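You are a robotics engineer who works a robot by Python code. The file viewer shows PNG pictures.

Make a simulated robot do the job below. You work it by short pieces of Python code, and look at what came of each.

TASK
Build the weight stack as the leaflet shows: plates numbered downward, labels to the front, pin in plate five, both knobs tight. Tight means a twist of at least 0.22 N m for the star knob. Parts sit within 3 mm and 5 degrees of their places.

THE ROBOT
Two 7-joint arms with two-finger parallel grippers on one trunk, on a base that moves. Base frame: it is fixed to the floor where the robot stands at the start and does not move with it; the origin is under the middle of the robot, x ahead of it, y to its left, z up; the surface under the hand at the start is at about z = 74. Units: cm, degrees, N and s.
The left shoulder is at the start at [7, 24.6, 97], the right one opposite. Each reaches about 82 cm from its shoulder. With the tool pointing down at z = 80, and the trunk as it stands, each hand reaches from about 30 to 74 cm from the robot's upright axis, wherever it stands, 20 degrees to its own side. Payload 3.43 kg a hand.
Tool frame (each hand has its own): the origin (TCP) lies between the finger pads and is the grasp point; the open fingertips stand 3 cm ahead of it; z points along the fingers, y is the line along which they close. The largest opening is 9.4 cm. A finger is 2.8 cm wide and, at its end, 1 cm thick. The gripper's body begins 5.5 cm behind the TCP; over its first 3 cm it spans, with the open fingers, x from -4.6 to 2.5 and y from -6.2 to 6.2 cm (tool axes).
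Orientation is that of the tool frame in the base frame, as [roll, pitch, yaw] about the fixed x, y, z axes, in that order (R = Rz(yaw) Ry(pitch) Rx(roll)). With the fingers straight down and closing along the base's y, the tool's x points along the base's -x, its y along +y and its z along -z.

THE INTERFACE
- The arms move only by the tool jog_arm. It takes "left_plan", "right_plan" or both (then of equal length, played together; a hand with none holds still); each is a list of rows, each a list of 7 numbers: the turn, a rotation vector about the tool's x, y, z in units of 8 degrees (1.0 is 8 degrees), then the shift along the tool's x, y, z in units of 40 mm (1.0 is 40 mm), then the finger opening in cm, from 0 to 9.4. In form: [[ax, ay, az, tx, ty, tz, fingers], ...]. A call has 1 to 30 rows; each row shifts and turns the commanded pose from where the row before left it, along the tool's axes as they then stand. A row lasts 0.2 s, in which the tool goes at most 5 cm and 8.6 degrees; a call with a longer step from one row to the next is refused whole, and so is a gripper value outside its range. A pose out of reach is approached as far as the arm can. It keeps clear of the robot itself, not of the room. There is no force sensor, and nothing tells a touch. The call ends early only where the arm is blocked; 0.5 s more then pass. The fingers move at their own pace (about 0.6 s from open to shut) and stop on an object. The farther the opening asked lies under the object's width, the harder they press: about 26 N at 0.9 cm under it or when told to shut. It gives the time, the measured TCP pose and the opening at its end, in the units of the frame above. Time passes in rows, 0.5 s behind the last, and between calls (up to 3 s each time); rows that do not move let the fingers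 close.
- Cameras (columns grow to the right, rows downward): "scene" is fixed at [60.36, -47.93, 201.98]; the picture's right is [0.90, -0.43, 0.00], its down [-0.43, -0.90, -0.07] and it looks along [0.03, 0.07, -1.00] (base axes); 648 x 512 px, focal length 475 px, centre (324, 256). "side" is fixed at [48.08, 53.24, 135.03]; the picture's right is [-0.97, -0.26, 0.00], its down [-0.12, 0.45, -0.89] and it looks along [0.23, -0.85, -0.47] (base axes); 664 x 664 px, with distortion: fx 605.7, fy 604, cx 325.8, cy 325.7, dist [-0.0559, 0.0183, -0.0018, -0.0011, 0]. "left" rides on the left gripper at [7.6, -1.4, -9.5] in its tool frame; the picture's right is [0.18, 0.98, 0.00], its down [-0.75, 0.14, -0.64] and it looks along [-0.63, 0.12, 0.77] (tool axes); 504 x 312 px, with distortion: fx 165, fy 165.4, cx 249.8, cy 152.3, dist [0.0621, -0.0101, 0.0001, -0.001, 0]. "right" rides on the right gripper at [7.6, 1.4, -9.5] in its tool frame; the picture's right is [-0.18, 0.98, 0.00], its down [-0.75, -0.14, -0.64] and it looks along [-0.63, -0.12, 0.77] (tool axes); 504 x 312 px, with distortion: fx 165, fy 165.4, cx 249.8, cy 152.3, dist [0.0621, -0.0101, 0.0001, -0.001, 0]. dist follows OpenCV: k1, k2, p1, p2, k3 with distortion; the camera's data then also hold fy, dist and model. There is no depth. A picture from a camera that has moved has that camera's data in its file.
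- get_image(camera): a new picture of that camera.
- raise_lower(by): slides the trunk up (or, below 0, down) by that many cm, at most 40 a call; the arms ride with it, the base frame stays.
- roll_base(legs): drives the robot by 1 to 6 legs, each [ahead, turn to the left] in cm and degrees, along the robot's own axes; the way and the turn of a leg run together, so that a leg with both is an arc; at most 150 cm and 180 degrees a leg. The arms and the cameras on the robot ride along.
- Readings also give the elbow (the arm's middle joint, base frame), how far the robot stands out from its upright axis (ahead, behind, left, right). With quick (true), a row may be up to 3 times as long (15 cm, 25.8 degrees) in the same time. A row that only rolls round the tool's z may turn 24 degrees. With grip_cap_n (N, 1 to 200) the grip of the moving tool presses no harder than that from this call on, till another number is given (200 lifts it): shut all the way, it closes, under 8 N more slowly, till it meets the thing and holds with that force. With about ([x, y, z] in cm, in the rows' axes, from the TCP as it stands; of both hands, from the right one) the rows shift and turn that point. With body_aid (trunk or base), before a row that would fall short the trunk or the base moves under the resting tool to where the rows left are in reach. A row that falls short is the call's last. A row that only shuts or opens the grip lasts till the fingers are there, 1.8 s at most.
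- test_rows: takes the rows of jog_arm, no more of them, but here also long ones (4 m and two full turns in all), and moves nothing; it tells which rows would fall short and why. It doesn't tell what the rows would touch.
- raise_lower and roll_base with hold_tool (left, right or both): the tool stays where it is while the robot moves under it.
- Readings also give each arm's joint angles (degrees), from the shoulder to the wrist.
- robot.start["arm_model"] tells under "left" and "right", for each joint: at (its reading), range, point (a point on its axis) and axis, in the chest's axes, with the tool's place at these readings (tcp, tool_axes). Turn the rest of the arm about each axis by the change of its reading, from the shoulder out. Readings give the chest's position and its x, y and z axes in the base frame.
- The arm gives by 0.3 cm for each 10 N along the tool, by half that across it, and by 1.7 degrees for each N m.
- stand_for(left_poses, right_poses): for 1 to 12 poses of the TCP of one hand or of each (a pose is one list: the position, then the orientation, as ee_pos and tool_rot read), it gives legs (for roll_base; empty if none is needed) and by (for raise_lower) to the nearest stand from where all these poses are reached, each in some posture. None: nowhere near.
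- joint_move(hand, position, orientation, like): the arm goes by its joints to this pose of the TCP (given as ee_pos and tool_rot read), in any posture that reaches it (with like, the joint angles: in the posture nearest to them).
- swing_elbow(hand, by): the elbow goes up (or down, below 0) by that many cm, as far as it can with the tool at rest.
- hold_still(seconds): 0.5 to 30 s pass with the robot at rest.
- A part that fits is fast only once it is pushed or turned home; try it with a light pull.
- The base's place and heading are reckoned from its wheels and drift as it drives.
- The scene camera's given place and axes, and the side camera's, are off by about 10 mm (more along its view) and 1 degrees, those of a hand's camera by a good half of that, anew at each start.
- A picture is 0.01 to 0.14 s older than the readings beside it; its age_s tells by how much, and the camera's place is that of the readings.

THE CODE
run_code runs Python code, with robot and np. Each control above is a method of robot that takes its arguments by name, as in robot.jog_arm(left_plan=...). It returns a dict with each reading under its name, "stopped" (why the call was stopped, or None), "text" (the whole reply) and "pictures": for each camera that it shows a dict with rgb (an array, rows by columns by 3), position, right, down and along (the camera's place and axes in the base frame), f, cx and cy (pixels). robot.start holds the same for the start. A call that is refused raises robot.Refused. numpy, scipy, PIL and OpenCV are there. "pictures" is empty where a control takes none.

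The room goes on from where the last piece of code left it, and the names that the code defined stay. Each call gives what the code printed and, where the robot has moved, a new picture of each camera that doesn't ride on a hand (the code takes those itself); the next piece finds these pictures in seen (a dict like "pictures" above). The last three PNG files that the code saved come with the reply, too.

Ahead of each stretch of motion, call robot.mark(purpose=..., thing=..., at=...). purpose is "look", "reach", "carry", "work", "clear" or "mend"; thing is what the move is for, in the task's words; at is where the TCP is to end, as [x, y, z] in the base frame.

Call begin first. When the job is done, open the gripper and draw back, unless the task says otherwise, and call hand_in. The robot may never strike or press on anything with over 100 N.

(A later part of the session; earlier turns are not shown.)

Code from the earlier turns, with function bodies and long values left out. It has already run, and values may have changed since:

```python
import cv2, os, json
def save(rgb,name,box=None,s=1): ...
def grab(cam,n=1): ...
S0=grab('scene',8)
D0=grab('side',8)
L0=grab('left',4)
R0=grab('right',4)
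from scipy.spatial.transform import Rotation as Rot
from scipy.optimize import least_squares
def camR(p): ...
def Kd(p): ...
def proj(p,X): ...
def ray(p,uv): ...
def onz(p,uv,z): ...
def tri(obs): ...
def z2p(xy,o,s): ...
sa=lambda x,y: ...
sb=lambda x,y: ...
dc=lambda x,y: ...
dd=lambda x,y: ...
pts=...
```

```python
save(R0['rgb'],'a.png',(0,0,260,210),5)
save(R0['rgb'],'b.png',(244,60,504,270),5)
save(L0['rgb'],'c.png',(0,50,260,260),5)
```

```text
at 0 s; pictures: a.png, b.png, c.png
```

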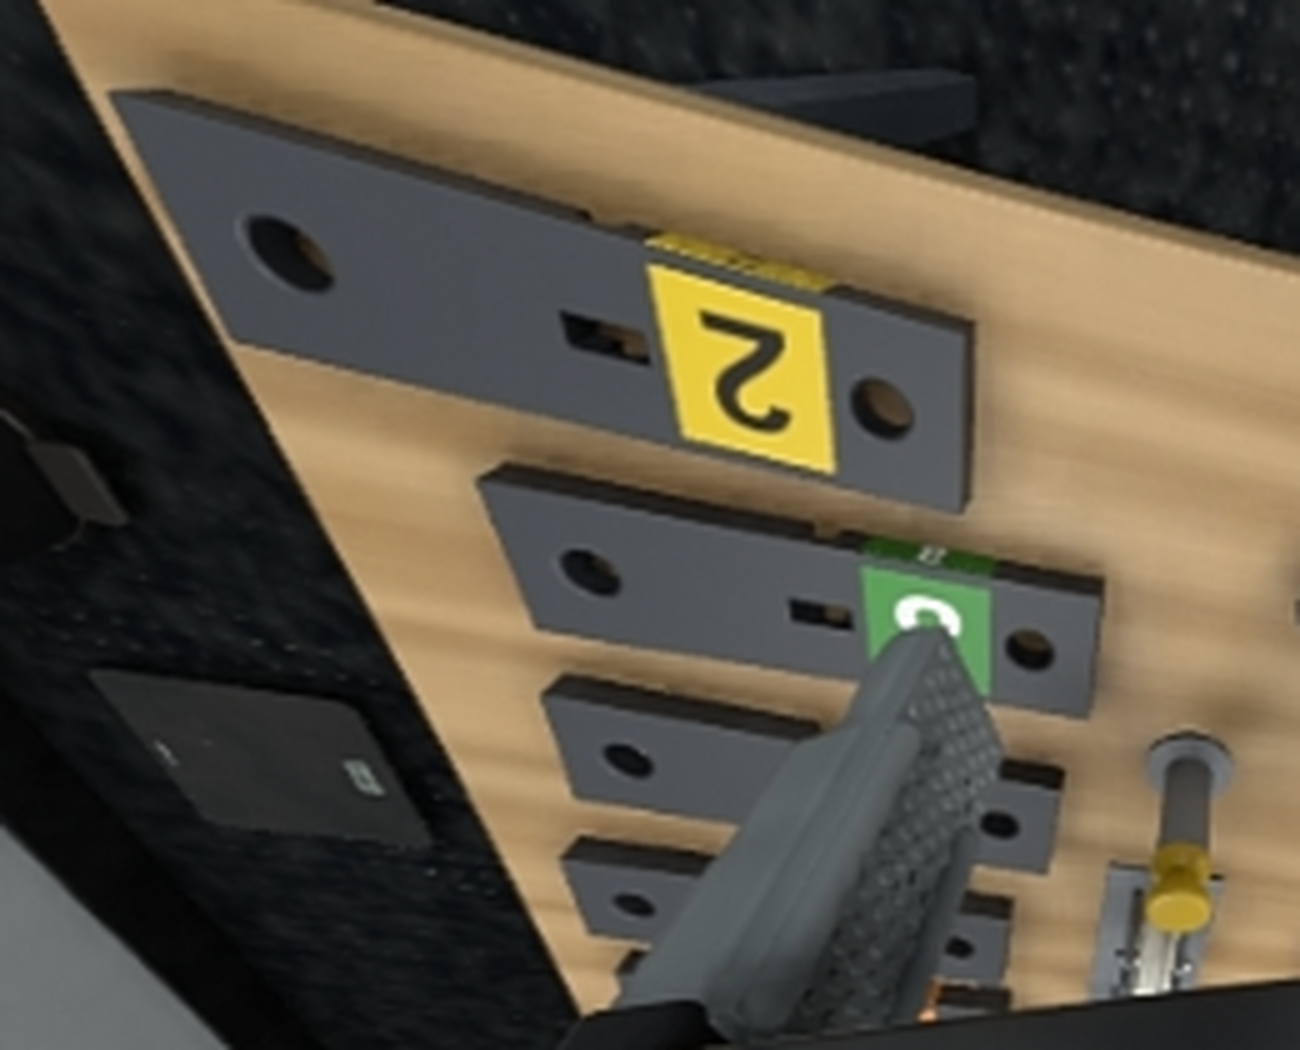

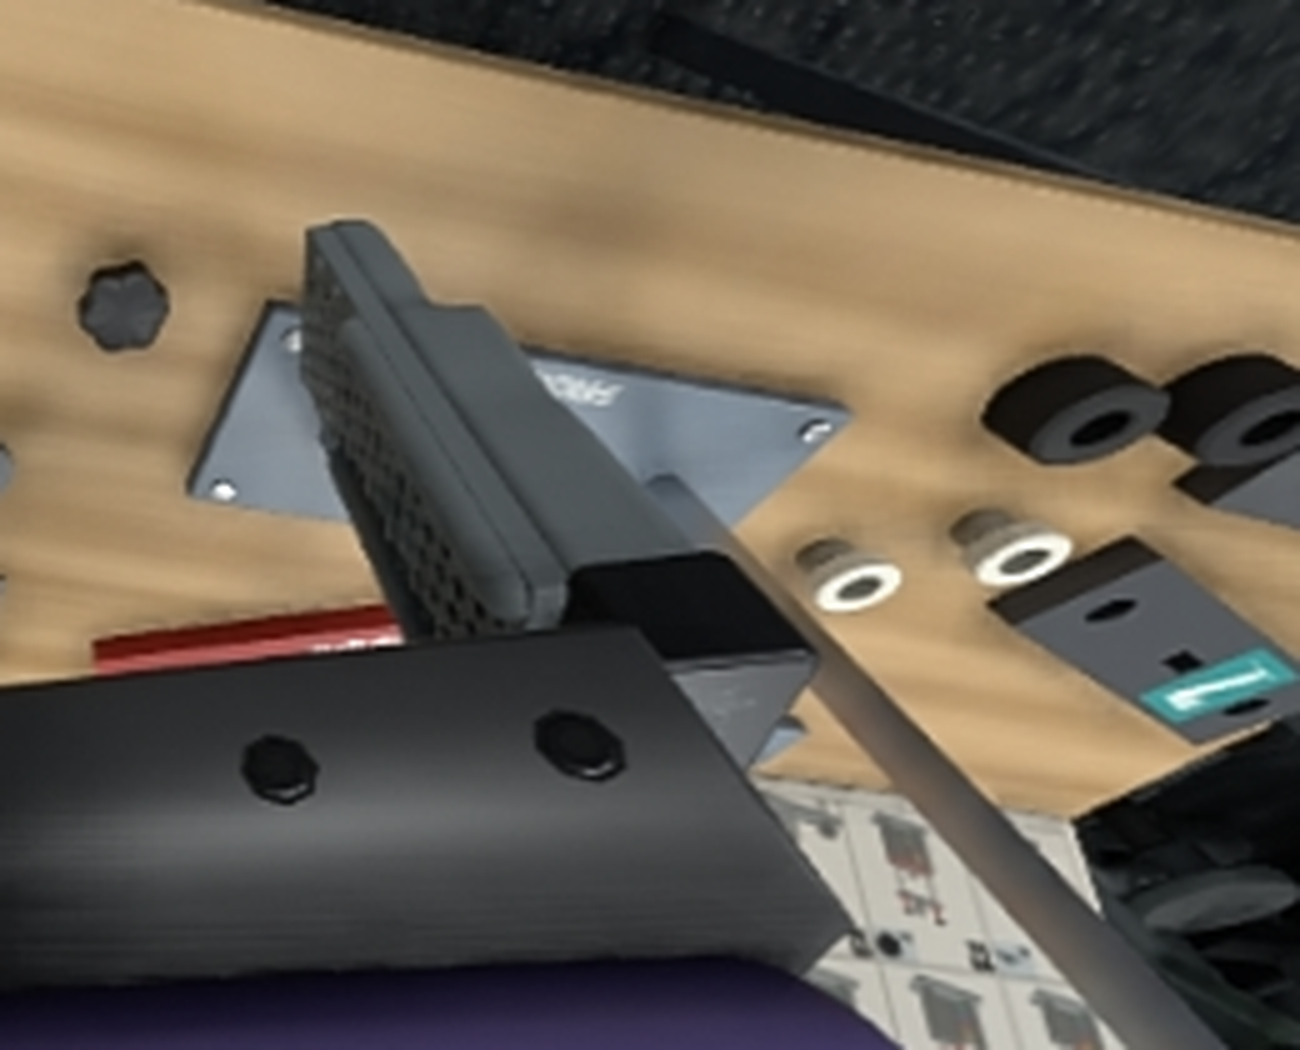

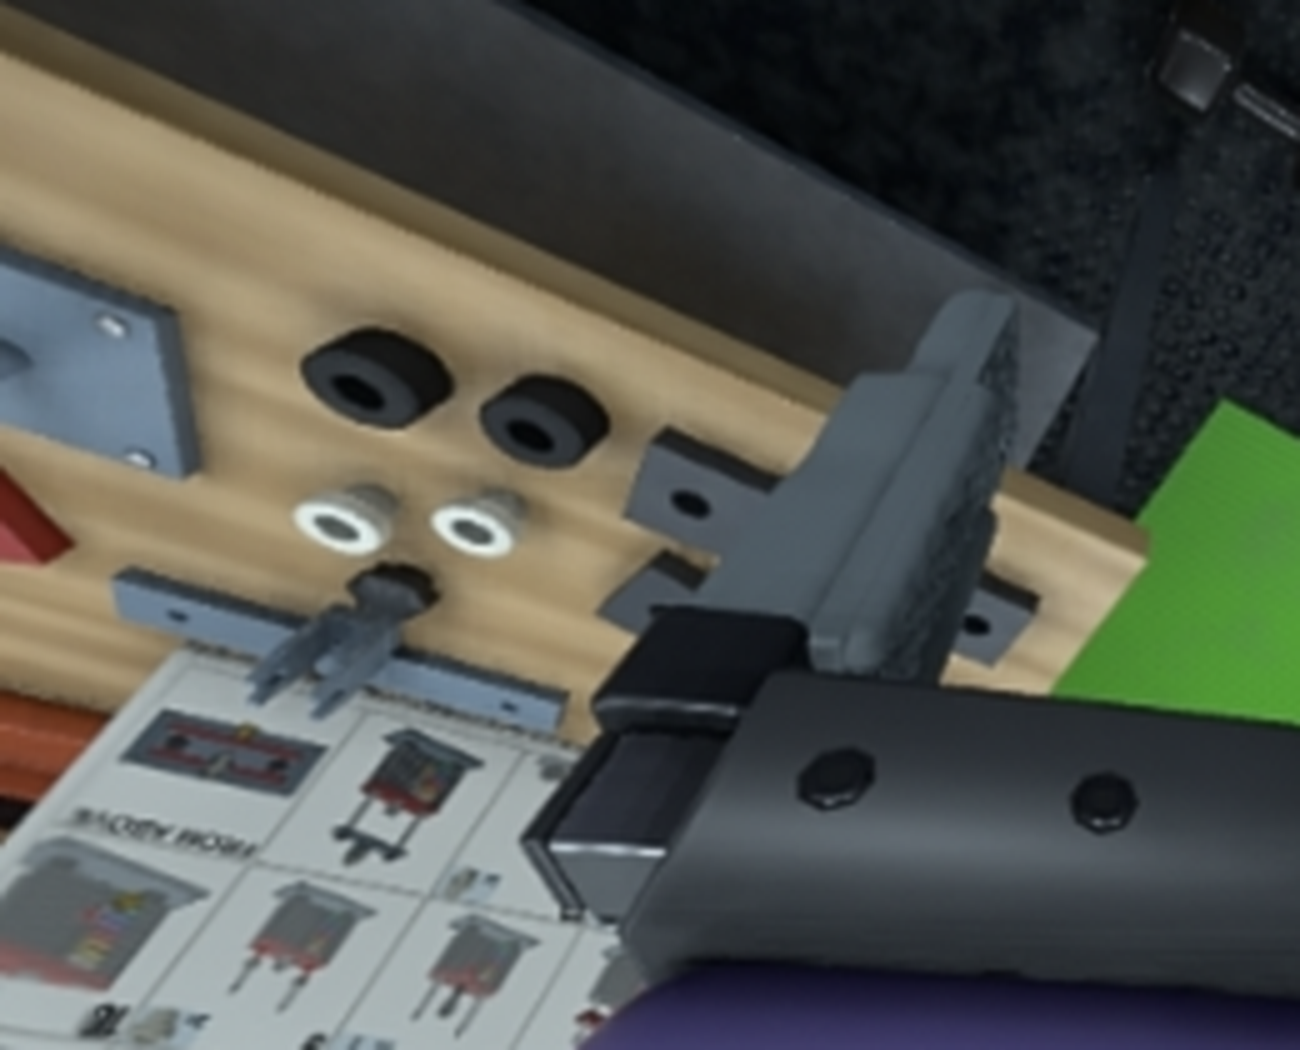

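```python
ra=lambda x,y:z2p((x,y),(0,0),5); rb=lambda x,y:z2p((x,y),(244,60),5); lc=lambda x,y:z2p((x,y),(0,50),5)
IM={'S0':S0,'D0':D0,'L0':L0,'R0':R0}
OBS=[]
def ob(n,im,uv,sd=0.35): OBS.append((n,im,np.array(uv,float),sd))
for k,(a,b) in pts.items():
    if k in('stem',): ob(k,'S0',a,1); ob(k,'D0',b,1); continue
    sd=1 if 'tip' in k else .35
    ob(k,'S0',a,sd); ob(k,'D0',b,sd)
for n,uv in dict(p2a=sb(265,767),p2b=sb(272,1057),p8a=sb(409,665),p8b=sb(428,952),p4a=sb(595,671),p6a=sb(777,695),p6b=sb(787,983),p3a=sb(932,679),p5b=sb(1089,781),knobR=sb(317,455),knobL=sa(500,726)).items(): ob(n,'S0',uv)
for n,uv in dict(p8a=dc(953,685),p6b=dc(773,453),knobR=dc(920,814),knobL=dd(760,235)).items(): ob(n,'D0',uv,.5)
for n,uv in dict(p2a=ra(883,408),p2b=ra(290,253),p8a=ra(1029,649),p8b=ra(590,572),p4b=ra(629,760),p4a=ra(999,824),p6b=ra(634,904),p6a=ra(958,947),pin=ra(1179,910),scrBR=rb(223,490),scrFL=rb(815,431),bump2=rb(1101,427),bump1=rb(1268,428),bush2=rb(859,587),bush1=rb(1025,560),p7b=rb(1111,609),p7a=rb(1245,707),knobR=rb(124,311)).items(): ob(n,'R0',uv)
for n,uv in dict(scrFL=lc(111,325),scrBL=lc(139,459),bump2=lc(359,392),bump1=lc(530,434),bush2=lc(338,528),bush1=lc(472,532),p1b=lc(690,503),p1a=lc(975,624),barR=lc(178,615),barL=lc(510,707)).items(): ob(n,'L0',uv)
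def corr(p,d):
    R=camR(p); R2=R@Rot.from_rotvec(np.radians(d[3:])).as_matrix(); q=dict(p)
    q['position']=p['position']+R@d[:3]; q['right'],q['down'],q['along']=R2.T; return q
names=sorted({o[0] for o in OBS}); cams=['S0','D0','L0','R0']
X0={n:onz(S0,[o[2] for o in OBS if o[0]==n and o[1]=='S0'][0],76)[0] for n in names}
for k,(a,b) in pts.items(): X0[k]=tri([(S0,a),(D0,b)])[0]
def unpack(x): return {c:x[6*i:6*i+6] for i,c in enumerate(cams)},{n:x[24+3*i:27+3*i] for i,n in enumerate(names)},x[-2],x[-1]
def res(x):
    C,X,zt,Dd=unpack(x); r=[]; Q={c:corr(IM[c],C[c]) for c in cams}
    for n,im,uv,sd in OBS: r+=list((proj(Q[im],X[n])[0]-uv)/sd)
    for c in cams: r+=list(C[c]/(np.array([.7,.7,1.5,.7,.7,.7]) if c in('S0','D0') else np.array([.35]*3+[.35]*3)))
    for i in range(1,9):
        a,b=X[f'p{i}a'],X[f'p{i}b']; r+=[(a[2]-zt)/.01,(b[2]-zt)/.01,(np.linalg.norm(a-b)-Dd)/.01]
    for a,b in(('rodLtip','rodRtip'),('redL','redR'),('barL','barR')): r+=[(X[a][2]-X[b][2])/.01,(np.linalg.norm(X[a]-X[b])-Dd)/.02]
    for a,b in(('scrFL','scrFR'),('scrFL','scrBR'),('scrFL','scrBL'),('bump1','bump2'),('bush1','bush2'),('knobL','knobR')): r.append((X[a][2]-X[b][2])/.01)
    r+=list(((X['rodLtip']+X['rodRtip'])/2-sum(X[k] for k in('scrFL','scrFR','scrBL','scrBR'))/4)[:2]/.05)
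    return np.array(r)
x0=np.r_[np.zeros(24),np.concatenate([X0[n] for n in names]),76,14.5]
sol=least_squares(res,x0); C,X,zt,Dd=unpack(sol.x)
print('cost',sol.cost,len(sol.fun),'zt',zt,'D',Dd)
cov=np.linalg.inv(sol.jac.T@sol.jac); print('sd zt,D',np.sqrt(np.diag(cov))[-2:])
for c in cams: print(c,C[c])
Q={c:corr(IM[c],C[c]) for c in cams}
O=(X['rodLtip']+X['rodRtip'])/2; O[2]=0; vv=X['scrFL']+X['scrBL']-X['scrFR']-X['scrBR']; vv[2]=0; vv/=np.linalg.norm(vv); uu=np.array([vv[1],-vv[0],0]); RT=np.c_[uu,vv,[0,0,1]]
print(O,np.degrees(np.arctan2(uu[1],uu[0])))
toT=lambda P:(np.asarray(P)-O)@RT
for n in names: print(n,X[n],toT(X[n]),[ (im,np.round(proj(Q[im],X[n])[0]-uv,1).tolist()) for m,im,uv,sd in OBS if m==n])
print('robot',toT([0,0,0]))
```

```text
cost 16.07926091849429 240 zt 75.2683282191457 D 15.07992980974064
sd zt,D [0.33 0.1 ]
S0 [ 0.59  0.29 -1.47 -0.78  0.64  0.61]
D0 [-0.27  0.02 -0.36 -0.42  0.23 -0.2 ]
L0 [-0.15 -0.16 -0.26  0.55 -0.32  0.12]
R0 [ 0.31 -0.08  0.16 -0.09  0.53 -0.01]
[ 60.74 -38.86   0.  ] -22.200065887033176
barL [ 86.47 -20.96  74.75] [17.06 26.3  74.75] [('S0', [-0.0, 0.1]), ('D0', [-0.1, -0.2]), ('L0', [0.1, -0.2])]
barR [ 80.59 -34.84  74.75] [16.87 11.22 74.75] [('S0', [-0.1, -0.0]), ('D0', [-0.1, -0.0]), ('L0', [-0.0, -0.0])]
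bump1 [ 63.14 -11.73  76.15] [-8.03 26.03 76.15] [('S0', [0.2, 0.0]), ('D0', [-0.1, -0.2]), ('R0', [0.2, -0.2]), ('L0', [-0.1, 0.2])]
bump2 [ 62.01 -17.72  76.15] [-6.81 20.06 76.15] [('S0', [0.2, 0.0]), ('D0', [0.0, 0.2]), ('R0', [-0.1, -0.0]), ('L0', [0.1, -0.1])]
bush1 [ 69.88 -16.33  76.12] [-0.05 24.31 76.12] [('S0', [-0.1, -0.0]), ('D0', [0.0, -0.0]), ('R0', [-0.1, 0.0]), ('L0', [0.2, -0.1])]
bush2 [ 70.74 -22.32  76.12] [ 3.   19.1  76.12] [('S0', [-0.1, -0.2]), ('D0', [-0.0, -0.0]), ('R0', [0.0, 0.2]), ('L0', [-0.2, -0.1])]
knobL [ 76.41 -23.11  75.39] [ 8.56 20.51 75.39] [('S0', [0.1, -0.1]), ('D0', [0.1, -0.0])]
knobR [ 50.15 -54.27  75.39] [ -3.99 -18.26  75.39] [('S0', [-0.0, -0.1]), ('D0', [0.2, 0.2]), ('R0', [-0.1, 0.1])]
p1a [73.49  7.19 75.27] [-5.59 47.46 75.27] [('S0', [-0.0, -0.1]), ('D0', [0.0, -0.1]), ('L0', [-0.0, -0.0])]
p1b [66.94 -6.39 75.27] [-6.53 32.41 75.27] [('S0', [-0.0, 0.0]), ('D0', [0.1, -0.1]), ('L0', [0.2, 0.2])]
p2a [ 40.43 -67.9   75.27] [ -7.83 -34.56  75.27] [('S0', [-0.1, 0.0]), ('R0', [-0.1, 0.0])]
p2b [ 34.22 -81.65  75.27] [ -8.39 -49.63  75.27] [('S0', [0.1, -0.1]), ('R0', [0.1, -0.1])]
p3a [ 74.42 -79.5   75.27] [ 28.02 -32.46  75.27] [('S0', [0.0, 0.0])]
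p3b [ 68.52 -93.38  75.27] [ 27.81 -47.53  75.27] [('S0', [-0.1, 0.0]), ('D0', [-0.1, 0.0])]
p4a [ 58.44 -71.13  75.27] [ 10.06 -30.74  75.27] [('S0', [-0.0, -0.1]), ('R0', [0.2, 0.0])]
p4b [ 51.98 -84.75  75.27] [  9.22 -45.8   75.27] [('S0', [0.1, 0.1]), ('D0', [0.1, -0.1]), ('R0', [-0.1, -0.0])]
p5a [ 84.83 -73.87  75.27] [ 35.53 -23.31  75.27] [('S0', [0.1, 0.1]), ('D0', [0.1, 0.1])]
p5b [ 79.54 -87.99  75.27] [ 35.96 -38.38  75.27] [('S0', [-0.0, -0.1])]
p6a [ 66.59 -76.59  75.27] [ 19.67 -32.72  75.27] [('S0', [-0.0, 0.1]), ('R0', [-0.1, 0.0])]
p6b [ 60.3  -90.3   75.27] [ 19.03 -47.79  75.27] [('S0', [-0.1, -0.0]), ('D0', [-0.0, -0.0]), ('R0', [0.1, 0.1])]
p7a [85.53  1.86 75.27] [ 7.56 47.07 75.27] [('S0', [0.0, -0.1]), ('D0', [-0.0, -0.0]), ('R0', [0.0, -0.0])]
p7b [75.55 -9.44 75.27] [ 2.59 32.84 75.27] [('S0', [-0.1, 0.2]), ('D0', [0.1, 0.2]), ('R0', [-0.2, 0.2])]
p8a [ 49.67 -66.49  75.27] [  0.19 -29.77  75.27] [('S0', [0.0, 0.1]), ('D0', [0.1, -0.1]), ('R0', [0.2, 0.0])]
p8b [ 43.98 -80.46  75.27] [  0.2  -44.85  75.27] [('S0', [0.1, 0.1]), ('R0', [0.0, -0.1])]
pin [ 57.67 -62.02  82.43] [  5.91 -22.6   82.43] [('S0', [-0.3, 0.2]), ('D0', [-0.3, -0.0]), ('R0', [-0.0, -0.0])]
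redL [ 73.96 -40.45  75.34] [12.84  3.52 75.34] [('S0', [-0.0, -0.1]), ('D0', [0.0, -0.0])]
redR [ 74.22 -55.53  75.34] [ 18.78 -10.33  75.34] [('S0', [0.0, 0.1]), ('D0', [-0.0, 0.0])]
rodLtip [ 63.6  -31.89 106.43] [  0.02   7.54 106.43] [('S0', [0.4, -0.6]), ('D0', [-0.3, 0.3])]
rodRtip [ 57.87 -45.84 106.43] [ -0.02  -7.54 106.43] [('S0', [0.7, 0.1]), ('D0', [0.0, -0.3])]
scrBL [ 68.77 -29.94  75.09] [ 4.06 11.3  75.09] [('S0', [-0.1, 0.2]), ('D0', [-0.0, 0.1]), ('L0', [0.1, 0.0])]
scrBR [ 60.23 -50.82  75.09] [  4.05 -11.27  75.09] [('S0', [-0.1, -0.3]), ('D0', [0.1, -0.2]), ('R0', [-0.1, -0.0])]
scrFL [ 61.28 -26.87  75.09] [-4.03 11.31 75.09] [('S0', [0.0, 0.2]), ('D0', [-0.1, 0.1]), ('R0', [0.1, -0.1]), ('L0', [-0.2, 0.2])]
scrFR [ 52.75 -47.81  75.09] [ -4.02 -11.3   75.09] [('S0', [0.3, -0.1]), ('D0', [0.2, 0.1])]
stem [ 74.51 -68.74  94.38] [ 24.04 -22.46  94.38] [('S0', [0.2, -0.2]), ('D0', [0.3, 0.0])]
robot [-70.92  13.03   0.  ]
at 0 s; pictures: none, as the robot has not moved
```

```python
def res2(x): return np.r_[res(x),(x[-1]-15)/.005]
sol=least_squares(res2,sol.x); C,X,zt,Dd=unpack(sol.x); print(sol.cost,zt,Dd)
Q={c:corr(IM[c],C[c]) for c in cams}
O=(X['rodLtip']+X['rodRtip'])/2; O[2]=0; vv=X['scrFL']+X['scrBL']-X['scrFR']-X['scrBR']; vv[2]=0; vv/=np.linalg.norm(vv); uu=np.array([vv[1],-vv[0],0]); RT=np.c_[uu,vv,[0,0,1]]
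toT=lambda P:(np.asarray(P)-O)@RT
frT=lambda P:np.asarray(P)@RT.T+O
print(O,C)
def vline(p,uv,xy):
    r=ray(p,uv)[0]; d=np.array(xy[:2])-p['position'][:2]; t=d@r[:2]/(r[:2]@r[:2]); return p['position'][2]+t*r[2]
print('plate2 corners',toT(onz(Q['R0'],[ra(111,95),ra(238,341),ra(961,513),ra(966,336)],zt)))
print('plate1 corners',toT(onz(Q['D0'],[dd(369,892),dd(508,1003),dd(1001,598),dd(865,515)],zt)))
c=onz(Q['D0'],dd(508,1003),zt)[0]; print('plate bottom z',vline(Q['D0'],dd(510,1040),c))
print('hole',np.linalg.norm(np.diff(onz(Q['D0'],[dd(471,895),dd(538,887)],zt),axis=0)),np.linalg.norm(np.diff(onz(Q['R0'],[ra(853,400),ra(914,416)],zt),axis=0)))
print('slot',toT(onz(Q['R0'],[ra(560,311),ra(567,346),ra(649,367),ra(645,330)],zt)))
print('label',toT(onz(Q['R0'],[ra(647,263),ra(685,436),ra(836,475),ra(821,311)],zt)))
rl=X['rodLtip']; print('rod shoulder',vline(Q['D0'],dc(517,270),rl),'tip',vline(Q['D0'],dc(517,207),rl),'foot',vline(Q['D0'],dc(480,1082),rl))
def wid(p,a,b,P): 
    r=ray(p,[a,b]); return np.arccos(r[0]@r[1])*np.linalg.norm(P-p['position'])
print('rod dia',wid(Q['D0'],dc(494,290),dc(541,292),np.r_[rl[:2],103]),'stud',wid(Q['D0'],dc(505,240),dc(530,240),rl))
print('bumper dia',wid(Q['D0'],dd(977,495),dd(1101,495),X['bump1']),'hole',wid(Q['D0'],dd(1010,485),dd(1068,485),X['bump1']))
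print('bush dia',wid(Q['D0'],dd(830,372),dd(927,372),X['bush1']),'hole',wid(Q['D0'],dd(854,362),dd(902,362),X['bush1']))
print('table edge',toT(onz(Q['S0'],[sa(56,170),sb(176,1141),sb(1219,1066)],74)))
lz=lambda x,y:z2p((x,y),(0,0),3.5)
for z in(20,25,30,35): print(z,onz(Q['S0'],[lz(430,605),lz(600,657),lz(680,822),lz(615,1000),lz(258,690)],z)[:,:2].round(1).tolist())
print('skirt z=3',onz(Q['S0'],[lz(638,680),lz(710,832),lz(657,990)],3))
print('dumbbells',toT(onz(Q['S0'],[lz(700,538),lz(590,514),lz(440,497),lz(325,485),lz(845,560),lz(195,445)],4)))
print('shelf corner')
for z in(15,20,25,30,35,40): print(z,toT(onz(Q['L0'],[lc(1098,336),lc(500,0)],z)).round(1).tolist(),toT(onz(Q['D0'],[z2p((0,900),(330,380),3.5),z2p((420,380),(330,380),3.5)],z)).round(1).tolist())
print('leaflet',toT(onz(Q['S0'],[sa(682,150),sa(738,892),sa(1083,868)],74)),toT(tri([(Q['S0'],sa(1150,775)),(Q['D0'],z2p((787,80),(0,200),4))])[0]))
```

```text
16.426478891378505 75.43423636548152 15.000217406108968
[ 60.63 -38.77   0.  ] {'S0': array([ 0.51,  0.29, -1.03, -0.76,  0.6 ,  0.61]), 'D0': array([-0.15,  0.  , -0.  , -0.41,  0.24, -0.19]), 'L0': array([-0.29, -0.16, -0.27,  0.55, -0.34,  0.13]), 'R0': array([ 0.47, -0.07,  0.14, -0.09,  0.54, -0.01])}
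plate2 corners [[-11.14 -51.78  75.43]
 [ -5.52 -51.89  75.43]
 [ -4.84 -32.1   75.43]
 [-10.46 -31.83  75.43]]
plate1 corners [[-2.71 49.53 75.43]
 [-8.29 49.78 75.43]
 [-9.56 30.01 75.43]
 [-3.89 29.64 75.43]]
plate bottom z 73.98792918701827
hole 1.8008152256272032 1.7959779215306082
slot [[ -8.47 -43.    75.43]
 [ -7.52 -43.11  75.43]
 [ -7.45 -41.    75.43]
 [ -8.5  -40.84  75.43]]
label [[-10.32 -40.34  75.43]
 [ -5.53 -40.45  75.43]
 [ -5.28 -36.04  75.43]
 [-10.19 -35.88  75.43]]
rod shoulder 104.61139832548848 tip 106.57092957922332 foot 75.18751143160341
rod dia 1.4125701407716287 stud 0.7394865691412368
bumper dia 3.945915116347518 hole 1.8472113438433702
bush dia 3.275279434357433 hole 1.6218046792674639
table edge [[-13.94  53.64  74.  ]
 [-13.86 -53.86  74.  ]
 [ 41.82 -53.97  74.  ]]
20 [[11.1, 24.1], [25.5, 10.5], [25.6, -10.0], [10.9, -24.6], [-9.9, 23.7]]
25 [[12.4, 22.1], [26.4, 8.9], [26.6, -11.1], [12.2, -25.3], [-8.0, 21.7]]
30 [[13.8, 20.1], [27.4, 7.3], [27.5, -12.1], [13.6, -25.9], [-6.1, 19.8]]
35 [[15.1, 18.1], [28.4, 5.7], [28.5, -13.2], [15.0, -26.6], [-4.2, 17.8]]
skirt z=3 [[ 25.15  11.43   3.  ]
 [ 25.07  -9.11   3.  ]
 [ 11.27 -23.52   3.  ]]
dumbbells [[ -43.18   49.72    4.  ]
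 [ -56.3    53.55    4.  ]
 [ -74.27   56.83    4.  ]
 [ -88.05   59.21    4.  ]
 [ -25.84   45.86    4.  ]
 [-103.5    65.17    4.  ]]
shelf corner
15 [[7.1, 51.6, 15.0], [6.5, -9.8, 15.0]] [[1.8, 14.5, 15.0], [2.3, -42.5, 15.0]]
20 [[4.4, 51.1, 20.0], [3.7, -7.0, 20.0]] [[-0.2, 17.3, 20.0], [0.3, -37.4, 20.0]]
25 [[1.7, 50.5, 25.0], [1.0, -4.3, 25.0]] [[-2.2, 20.0, 25.0], [-1.8, -32.3, 25.0]]
30 [[-1.1, 50.0, 30.0], [-1.7, -1.5, 30.0]] [[-4.2, 22.8, 30.0], [-3.8, -27.1, 30.0]]
35 [[-3.8, 49.5, 35.0], [-4.4, 1.2, 35.0]] [[-6.2, 25.5, 35.0], [-5.8, -22.0, 35.0]]
40 [[-6.6, 48.9, 40.0], [-7.1, 4.0, 40.0]] [[-8.2, 28.3, 40.0], [-7.8, -16.9, 40.0]]
leaflet [[20.95 52.55 74.  ]
 [20.93 10.7  74.  ]
 [39.96 10.75 74.  ]] [ 35.76  10.56 100.41]
at 0 s; pictures: none, as the robot has not moved
```

```python
for z in(60,70,75,80,85,90): print(z,onz(Q['S0'],[lz(160,495),lz(335,885)],z)[:,:2].round(1).tolist())
for z in(100,105,110,115,120): print(z,onz(Q['S0'],[lz(143,855)],z)[:,:2].round(1).tolist())
print('column foot',onz(Q['S0'],[lz(322,755),lz(415,960)],21))
AM=robot.start['arm_model']
def fk(h,q,full=False):
    m=AM[h]; R=np.eye(3); t=np.zeros(3); P=[];A=[]
    for i in range(7):
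        a=np.array(m['axis'][i]); a=a/np.linalg.norm(a); p=np.array(m['point'][i])
        P.append(R@p+t); A.append(R@a)
        Ri=Rot.from_rotvec(a*np.radians(q[i]-m['at'][i])).as_matrix()
        t=R@(p-Ri@p)+t; R=R@Ri
    pos=R@np.array(m['tcp'])+t; Rt=R@np.array(m['tool_axes']).T
    return (pos,Rt,np.array(P),np.array(A)) if full else (pos,Rt)
for h in('left','right'):
    _,_,P_,A_=fk(h,AM[h]['at'],True); print(h,np.linalg.norm(P_[3]-P_[1]),np.linalg.norm(P_[5]-P_[3]))
    d=[]
    for e in (2,10,20,40,90,130,144):
        q=list(AM[h]['at']); q[3]=e; _,_,P_,_=fk(h,q,True); d.append(round(np.linalg.norm(P_[5]-P_[1]),1))
    print(d)
def Rtool(az,th):
    # table frame: az = heading of the fingers (0 = +u, 90 = +v), th = lean from straight down; camera on the upper/forward side
    f=np.array([np.cos(np.radians(az)),np.sin(np.radians(az)),0]); s,c=np.sin(np.radians(th)),np.cos(np.radians(th))
    z=f*s+np.array([0,0,-c]); x=f*c+np.array([0,0,s]); return np.c_[x,np.cross(z,x),z]
def pose6(pT,R): return list(np.round(frT(pT),2))+list(np.round(Rot.from_matrix(RT@R).as_euler('xyz',degrees=True),2))
r=robot.stand_for(left_poses=[pose6([6.6,44,76.6],Rtool(-109,70)),pose6([0,4.5,81],Rtool(-90,70)),pose6([0,4.5,110],Rtool(-90,70))],
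  right_poses=[pose6([27.9,-44.5,76.6],Rtool(90,70)),pose6([35.7,-31,77.2],Rtool(90,0)),pose6([0,-4.5,80],Rtool(90,70)),pose6([0,-4.5,110],Rtool(90,70))])
print(r['text'])
```

```text
60 [[4.9, 27.2], [4.4, -10.3]]
70 [[8.8, 21.9], [8.4, -13.0]]
75 [[10.8, 19.3], [10.3, -14.3]]
80 [[12.7, 16.7], [12.3, -15.7]]
85 [[14.7, 14.0], [14.3, -17.0]]
90 [[16.6, 11.4], [16.2, -18.3]]
100 [[10.3, -14.1]]
105 [[12.8, -15.8]]
110 [[15.2, -17.5]]
115 [[17.7, -19.1]]
120 [[20.1, -20.8]]
column foot [[ -6.25  13.69  21.  ]
 [ -6.51 -11.22  21.  ]]
left 29.101838429899924 33.5737829265634
[np.float64(62.5), np.float64(62.7), np.float64(62.5), np.float64(60.7), np.float64(48.4), np.float64(32.0), np.float64(25.3)]
right 29.10798515871547 33.57718421785841
[np.float64(62.5), np.float64(62.7), np.float64(62.5), np.float64(60.7), np.float64(48.4), np.float64(32.0), np.float64(25.3)]
legs: None
by: None
at 0 s; pictures: scene, side
```

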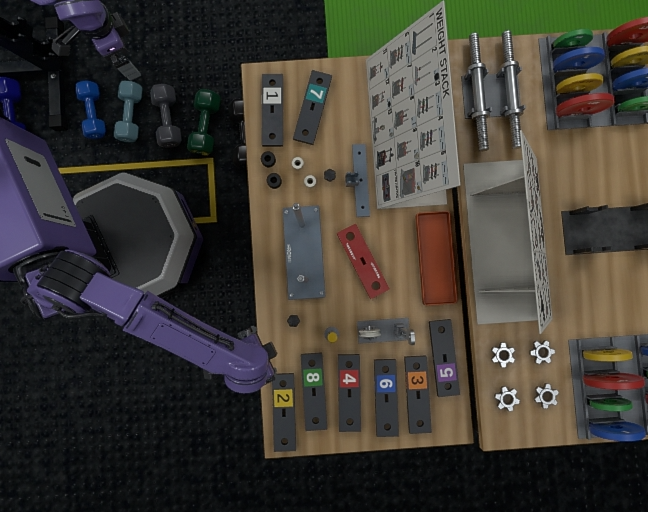

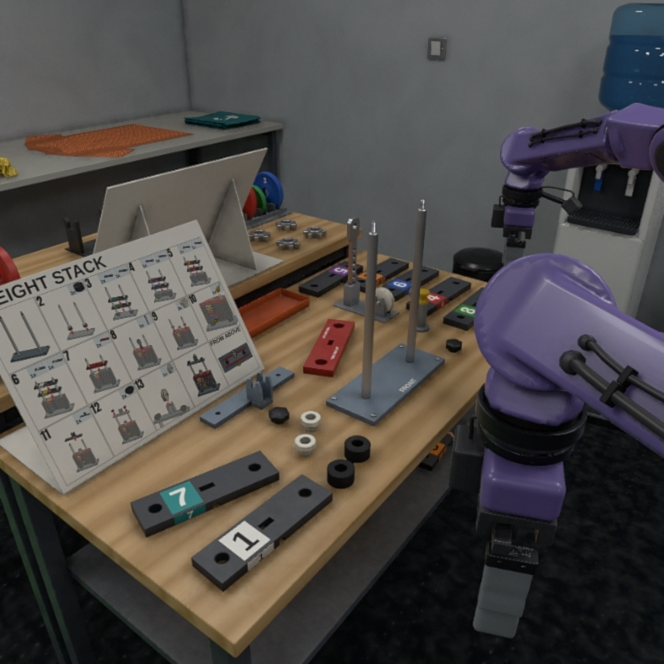

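```python
from scipy.spatial.transform import Slerp
def rd_pose(r,h): return np.array(r[h+'_ee_pos'],float),Rot.from_euler('xyz',r[h+'_tool_rot'],degrees=True).as_matrix()
CMD={h:rd_pose(robot.start,h) for h in('left','right')}
def rows_from(p0,R0,poses,grips):
    rows=[];p,R=p0,R0
    for (p1,R1),g in zip(poses,grips):
        w=Rot.from_matrix(R.T@R1).as_rotvec(degrees=True); t=R.T@(p1-p)
        rows.append([*map(float,w/8),*map(float,t/4),float(g)]); p,R=p1,R1
    return rows
def Rz(a): return Rot.from_euler('z',a,degrees=True).as_matrix()
def virt(stand,pT,R,dz=0):
    # pose relative to a robot standing at stand (table frame), expressed for the robot where it is now
    M=Rz(-stand[2]); return M@(np.array(pT,float)-[stand[0],stand[1],dz]),M@R
def vtest(h,stand,wps,dz=0):
    ps=[virt(stand,p,R,dz) for p,R in wps]
    return robot.test_rows(**{h+'_plan':rows_from(*CMD[h],ps,[9]*len(ps))})
st=(-31.5,-9.7,2)
r=vtest('right',st,[([0.2,-42,95],Rtool(90,70)),([0.2,-42,76.6],Rtool(90,70)),([0,-25,110],Rtool(90,70)),([0,-4.5,110],Rtool(90,70)),([0,-4.5,95],Rtool(90,70)),([0,-4.5,80],Rtool(90,70)),([0,-20,84],Rtool(90,70)),([27.9,-44.5,84],Rtool(90,70)),([27.9,-44.5,76.6],Rtool(90,70))],-5)
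print(r)
r=vtest('left',st,[([0,40,100],Rtool(-60,40)),([6.6,44.2,85],Rtool(-109,70)),([6.6,44.2,76.6],Rtool(-109,70)),([0,25,110],Rtool(-90,70)),([0,4.5,110],Rtool(-90,70)),([0,4.5,95],Rtool(-90,70)),([0,4.5,81],Rtool(-90,70))],-5)
print(r)
```

```text
{'stopped': None, 'text': "right hand would fall short: row 3, 4, 5, 6, 7, 8 (row 3: the arm would meet the robot's body; short by 15.5 cm and 0.0 degrees; another posture of the arm reaches the last pose; with body_aid the robot looks for a place from which the rows are in reach)", 'right hand would fall short': "row 3, 4, 5, 6, 7, 8 (row 3: the arm would meet the robot's body; short by 15.5 cm and 0.0 degrees; another posture of the arm reaches the last pose; with body_aid the robot looks for a place from which the rows are in reach)", 'pictures': {}}
{'stopped': None, 'text': 'left hand would fall short: row 2, 3, 4 (row 2: joint 6 at its end (1 is at the shoulder); short by 6.1 cm and 20.0 degrees; another posture of the arm reaches the last pose; with body_aid the robot looks for a place from which the rows are in reach)', 'left hand would fall short': 'row 2, 3, 4 (row 2: joint 6 at its end (1 is at the shoulder); short by 6.1 cm and 20.0 degrees; another posture of the arm reaches the last pose; with body_aid the robot looks for a place from which the rows are in reach)', 'pictures': {}}
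at 0 s; pictures: scene, side
```

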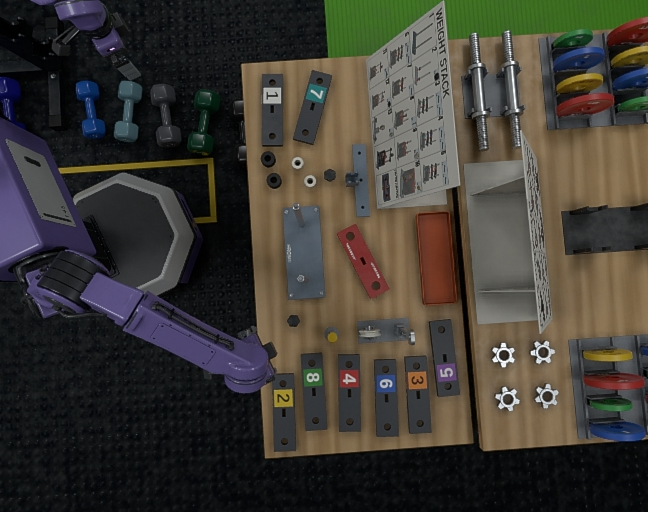

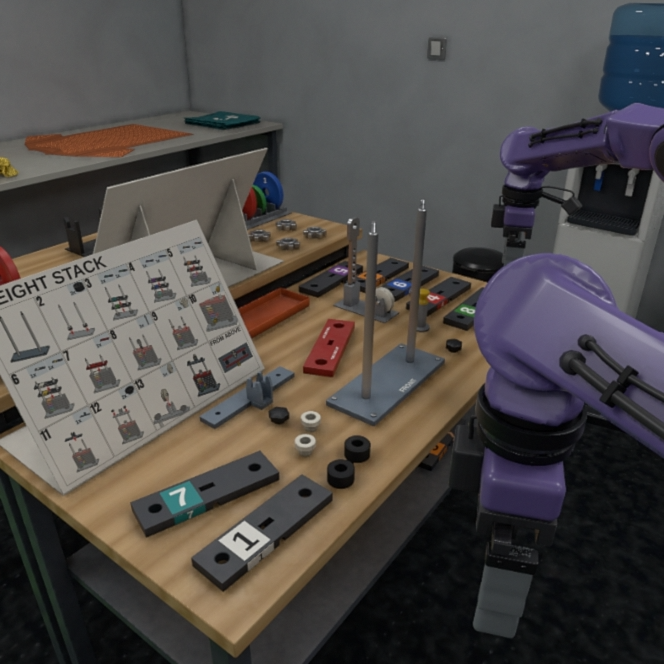

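```python
def rotm(a,t):
    K=np.array([[0,-a[2],a[1]],[a[2],0,-a[0]],[-a[1],a[0],0]]); return np.eye(3)+np.sin(t)*K+(1-np.cos(t))*K@K
AX={h:np.array([np.array(a)/np.linalg.norm(a) for a in AM[h]['axis']]) for h in AM}; PT={h:np.array(AM[h]['point']) for h in AM}; Q0={h:np.array(AM[h]['at']) for h in AM}; RG={h:np.array(AM[h]['range']) for h in AM}
def fk(h,q):
    R=np.eye(3); t=np.zeros(3); P=np.zeros((7,3));A=np.zeros((7,3))
    for i in range(7):
        a=AX[h][i];p=PT[h][i]; P[i]=R@p+t; A[i]=R@a; Ri=rotm(a,np.radians(q[i]-Q0[h][i])); t=R@(p-Ri@p)+t; R=R@Ri
    return R@np.array(AM[h]['tcp'])+t,R@np.array(AM[h]['tool_axes']).T,P,A
def sp1(k,p,q): 
    p=p-k*(k@p); q=q-k*(k@q); return np.arctan2(k@np.cross(p,q),p@q)
def three(k1,k2,k3,M):
    # R(k1,a)R(k2,b)R(k3,c)=M
    d=k1@M@k3; A=k1@(k3-k2*(k2@k3)); B=k1@np.cross(k2,k3); c0=d-(k1@k2)*(k2@k3); r=np.hypot(A,B)
    if abs(c0)>r: return []
    out=[]
    for s in(1,-1):
        b=np.arctan2(B,A)+s*np.arccos(c0/r); a=sp1(k1,rotm(k2,b)@k3,M@k3); N=(rotm(k1,a)@rotm(k2,b)).T@M
        v=np.cross(k3,k2); c=sp1(k3,v,N@v); out.append(np.degrees([a,b,c]))
    return out
wrap=lambda a:(np.asarray(a)+180)%360-180
def ik(h,p,R,sw):
    # p in chest frame; sw: 0 elbow up, 90 outward, 180 down
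    S,E0,W0=PT[h][1],PT[h][3],PT[h][5]; W=p-19*R[:,2]; d=np.linalg.norm(W-S); k=AX[h][3]
    es=np.linspace(12,150,277); ds=np.array([np.linalg.norm(E0+rotm(k,np.radians(e-Q0[h][3]))@(W0-E0)-S) for e in es]) if h not in DS else DS[h]; DS[h]=ds
    if d>ds[0] or d<ds[-1]: return []
    e=np.interp(-d,-ds,es); R4=rotm(k,np.radians(e-Q0[h][3])); W1=E0+R4@(W0-E0)
    n=(W-S)/d; up=np.array([0,0,1.])-n*n[2]; up/=np.linalg.norm(up); out=np.cross(up,n)*(1 if h=='left' else -1)
    m=up*np.cos(np.radians(sw))+out*np.sin(np.radians(sw))
    n0=(W1-S)/np.linalg.norm(W1-S); m0=E0-S-n0*(n0@(E0-S)); m0/=np.linalg.norm(m0)
    M=np.c_[n,m,np.cross(n,m)]@np.c_[n0,m0,np.cross(n0,m0)].T; sols=[]
    for a in three(*AX[h][:3],M):
        for b in three(*AX[h][4:],(M@R4).T@R@np.array(AM[h]['tool_axes'])):
            q=wrap(Q0[h]+np.r_[a,e-Q0[h][3],b]); sols.append(q)
    return sols
DS={}
def marg(h,q): return np.minimum(q-RG[h][:,0],RG[h][:,1]-q)
def show(h,stand,pT,R,dz=0,sws=(0,30,60,90,120)):
    p,Rr=virt(stand,pT,R,dz); p=p-[0,0,96.89]
    print(h,pT,'d=%.1f'%np.linalg.norm(p-19*Rr[:,2]-PT[h][1]))
    for sw in sws:
        for q in ik(h,p,Rr,sw):
            if marg(h,q).min()>0: print('   ',sw,q.round(0),'elb',(fk(h,q)[2][3]).round(0))
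for pT in([0.2,-42,76.6],[0,-25,110],[0,-4.5,110],[0,-4.5,95],[0,-4.5,80],[27.9,-44.5,76.6]): show('right',st,pT,Rtool(90,70),-5)
show('left',st,[6.6,44.2,76.6],Rtool(-109,70),-5)
for pT in([0,4.5,110],[0,4.5,95],[0,4.5,81]): show('left',st,pT,Rtool(-90,70),-5)
```

```text
right [0.2, -42, 76.6] d=36.2
    0 [ 153.   27.  -43.  121.   73. -105.   47.] elb [ 20. -40.  21.]
    30 [ -3. 132. 135. 121.  44. -89.  62.] elb [ 10. -47.  18.]
    60 [  38.  116.  112.  121.  148.   86. -144.] elb [  1. -52.   9.]
    60 [ 38. 116. 112. 121.  18. -86.  86.] elb [  1. -52.   9.]
    90 [ 102.  117.   66.  121.  121.   96. -124.] elb [ -3. -52.  -3.]
    90 [102. 117.  66. 121.  -1. -96. 114.] elb [ -3. -52.  -3.]
    120 [ 142.  133.   45.  121.   91.  118. -116.] elb [ -3. -47. -16.]
    120 [ 142.  133.   45.  121.   -9. -118.  143.] elb [ -3. -47. -16.]
    120 [ -38.   47. -135.  121.   91.  118. -116.] elb [ -3. -47. -16.]
    120 [ -38.   47. -135.  121.   -9. -118.  143.] elb [ -3. -47. -16.]
right [0, -25, 110] d=35.2
right [0, -4.5, 110] d=36.1
    60 [ -27.  133. -108.  121.    5.  -37.  152.] elb [ 18. -44.  19.]
    60 [153.  47.  72. 121.   5. -37. 152.] elb [ 18. -44.  19.]
    90 [113.  46. 114. 121. 116.  51. -15.] elb [ 27. -44.  10.]
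    90 [ 113.   46.  114.  121.  -38.  -51. -169.] elb [ 27. -44.  10.]
    120 [ 86.  28. 143. 121.  82.  77. -10.] elb [ 33. -37.   0.]
    120 [  86.   28.  143.  121.  -55.  -77. -147.] elb [ 33. -37.   0.]
right [0, -4.5, 95] d=28.1
    60 [ -35.  131. -121.  138.    9.  -16.  118.] elb [ 20. -45.  16.]
    60 [145.  49.  59. 138.   9. -16. 118.] elb [ 20. -45.  16.]
    90 [ 97.  54. 104. 138. 102.  34. -12.] elb [ 26. -46.   3.]
    120 [ 60.  38. 137. 138.  73.  65. -14.] elb [ 29. -41. -10.]
    120 [  60.   38.  137.  138.  -72.  -65. -159.] elb [ 29. -41. -10.]
right [0, -4.5, 80] d=26.9
    0 [160.  -9.  23. 141. 130. -75.  38.] elb [ 19. -19.  26.]
    30 [147.  18.  29. 141. 112. -44.  20.] elb [ 25. -32.  22.]
    60 [ -54.  139. -135.  141.   96.  -14.    5.] elb [ 27. -42.  12.]
    60 [126.  41.  45. 141.  96. -14.   5.] elb [ 27. -42.  12.]
    90 [ 86.  55.  82. 141.  83.  17. -12.] elb [ 26. -47.  -2.]
    120 [ 39.  48. 125. 141.  66.  47. -27.] elb [ 22. -44. -15.]
right [27.9, -44.5, 76.6] d=59.5
    0 [ 110.   29.  -10.   48.  103. -128.   96.] elb [ 32. -39.   6.]
    30 [ 109.   42.   18.   48.   70. -116.   97.] elb [ 29. -43.   4.]
    60 [  98.   53.   53.   48.  147.  111. -147.] elb [ 26. -46.   1.]
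    60 [  98.   53.   53.   48.   40. -111.  106.] elb [ 26. -46.   1.]
    90 [  76.   56.   98.   48.  118.  114. -137.] elb [ 25. -47.  -4.]
    90 [  76.   56.   98.   48.   14. -114.  118.] elb [ 25. -47.  -4.]
    120 [  57.   50.  140.   48.   86.  124. -134.] elb [ 25. -45.  -9.]
    120 [  57.   50.  140.   48.   -7. -124.  133.] elb [ 25. -45.  -9.]
left [6.6, 44.2, 76.6] d=60.1
left [0, 4.5, 110] d=36.1
    90 [ -13.  106. -126.  121.  155.   71.  -66.] elb [11. 52. 10.]
    90 [ -13.  106. -126.  121.   15.  -71.  153.] elb [11. 52. 10.]
    90 [167.  74.  54. 121. 155.  71. -66.] elb [11. 52. 10.]
    90 [167.  74.  54. 121.  15. -71. 153.] elb [11. 52. 10.]
left [0, 4.5, 95] d=28.1
left [0, 4.5, 81] d=26.7
    0 [161.   5. -13. 141.  96. -91.  46.] elb [19. 28. 26.]
    30 [ 167.   34.  -10.  141. -150.   63. -163.] elb [15. 41. 23.]
    30 [167.  34. -10. 141.  64. -63.  51.] elb [15. 41. 23.]
    90 [115.  94.  56. 141. 134.  53. -90.] elb [ 8. 54. -1.]
    90 [115.  94.  56. 141. -18. -53. 118.] elb [ 8. 54. -1.]
    90 [ -65.   86. -124.  141.  134.   53.  -90.] elb [ 8. 54. -1.]
    90 [ -65.   86. -124.  141.  -18.  -53.  118.] elb [ 8. 54. -1.]
    120 [168. 122.   9. 141.  99.  76. -75.] elb [  7.  49. -15.]
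    120 [168. 122.   9. 141. -38. -76. 148.] elb [  7.  49. -15.]
at 0 s; pictures: none, as the robot has not moved
```

```python
XT={n:toT(X[n]) for n in names}          # parts in the table frame
ZT=zt
O0,RT0=O.copy(),RT.copy()
print('robot in table frame',toT([0,0,0]),-np.degrees(np.arctan2(uu[1],uu[0])))
def drive_end(p,hd,legs):
    p=np.array(p[:2],float)
    for d,a in legs:
        c=d*np.sinc(np.radians(a)/2/np.pi); p=p+c*np.array([np.cos(np.radians(hd+a/2)),np.sin(np.radians(hd+a/2))]); hd+=a
    return p,hd
hd0=-np.degrees(np.arctan2(uu[1],uu[0])); p0=toT([0,0,0])
f=lambda x:[[3,x[0]],[x[1],0],[4,15-hd0-x[0]]]
s=least_squares(lambda x:drive_end(p0,hd0,f(x))[0]-[-47,1],[-50,20]); legs=[[round(float(a),1),round(float(b),1)] for a,b in f(s.x)]; print(legs)
robot.mark(purpose='reach',thing='bumper',at=[float(v) for v in frT([-9.8,29.8,112])])
r=robot.raise_lower(by=13.5); print(r['text'])
r=robot.roll_base(legs=legs); print(r['text']); LAST=r
```

```text
robot in table frame [-70.79  12.99   0.  ] 22.199878351752428
[[3.0, -55.2], [20.4, 0.0], [4.0, 48.0]]
clock: 2.2
left_ee_pos: [43.43, 18.24, 112.32]
left_tool_rot: [-180.0, 0.0, -180.0]
left_width: 9.37
left_joint angles: [149.6, 42.5, 54.9, 105.9, 96.0, 109.9, -165.6]
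left_elbow: [20.04, 42.61, 129.09]
right_ee_pos: [41.64, -56.79, 107.14]
right_tool_rot: [179.9, 0.1, 180.0]
right_width: 9.4
right_joint angles: [149.7, 5.9, -52.9, 85.7, 46.3, -85.5, -32.4]
right_elbow: [23.1, -30.03, 133.89]
trunk travel left (down, up): [-68.5, 15.5]
robot x, y, heading: [-0.2, 0.49, -0.0]
stands out: [48.8, 27.2, 50.2, 63.0]
chest position: [0.07, 0.04, 110.19]
chest axes: [[1.0, 0.0, -0.0005], [0.0, 1.0, 0.0001], [0.0005, -0.0001, 1.0]]
clock: 8.9
left_ee_pos: [62.49, -8.54, 112.42]
left_tool_rot: [179.9, -0.1, 171.5]
left_width: 9.37
left_joint angles: [149.6, 42.4, 55.0, 105.7, 96.1, 110.0, -165.6]
left_elbow: [43.24, 18.86, 129.34]
right_ee_pos: [49.61, -82.57, 107.39]
right_tool_rot: [180.0, 0.0, 171.4]
right_width: 9.4
right_joint angles: [149.8, 6.0, -52.9, 85.6, 46.2, -85.5, -32.3]
right_elbow: [35.04, -53.15, 133.93]
trunk travel left (down, up): [-68.2, 15.8]
robot x, y, heading: [16.83, -20.12, -8.5]
stands out: [48.8, 27.2, 50.2, 63.0]
chest position: [16.96, -20.09, 110.2]
chest axes: [[0.989, -0.1482, -0.0003], [0.1482, 0.989, -0.0002], [0.0004, 0.0001, 1.0]]
at 9 s; pictures: scene, side
```

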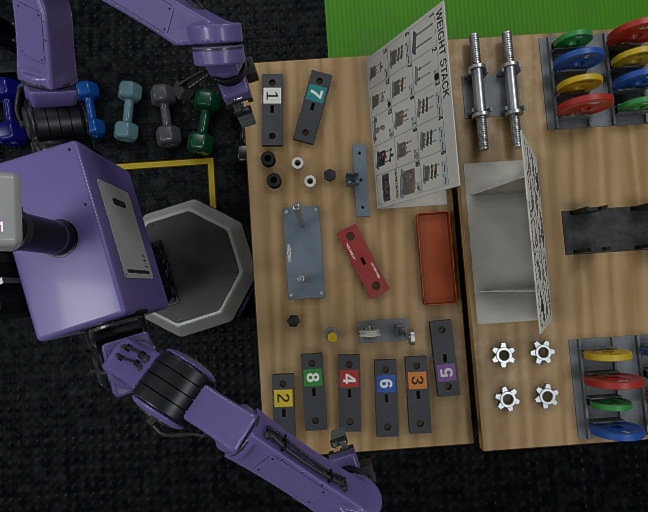

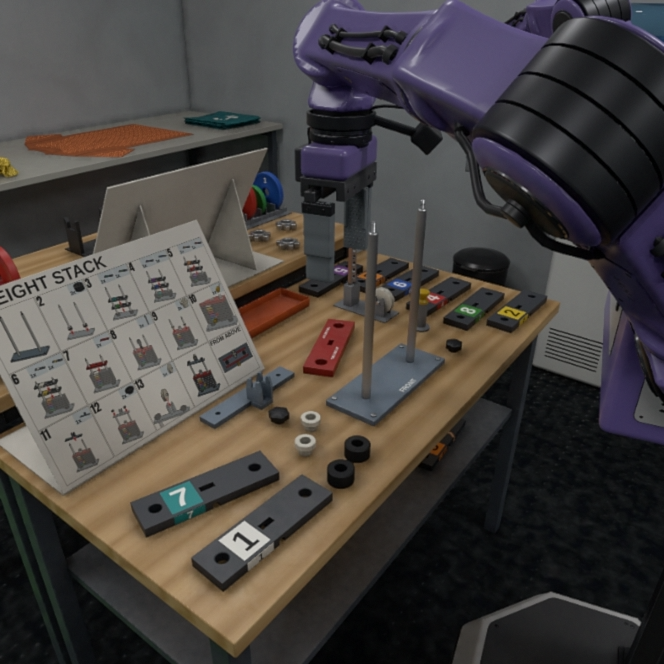

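```python
STAND=1
IM['L0'].update(stand=0,rd=robot.start); IM['R0'].update(stand=0,rd=robot.start)
def snap(name,cam,n=3):
    p=grab(cam,n); p['stand']=STAND; p['rd']={k:v for k,v in LAST.items() if k not in('pictures','text')}; IM[name]=p; return p
L1=snap('L1','left'); R1=snap('R1','right')
for p,h in((L0,'left'),(L1,'left'),(R0,'right'),(R1,'right')):
    t,R=rd_pose(p['rd'],h); print(h,R.T@(p['position']-t),Rot.from_matrix(R.T@camR(p)).as_euler('xyz',degrees=True))
save(L1['rgb'],'a.png',None,3); save(R1['rgb'],'b.png',None,3); save(seen['scene']['rgb'],'c.png',(270,400,400,512),8)
```

```text
left [ 7.65 -1.42 -9.44] [-40.04   0.04  79.29]
left [ 7.7  -1.32 -9.36] [-39.92  -0.04  79.41]
right [ 7.65  1.48 -9.32] [-39.86  -0.14 100.57]
right [ 7.6   1.56 -9.39] [-39.85  -0.02 100.58]
at 9 s; pictures: a.png, b.png, c.png
```

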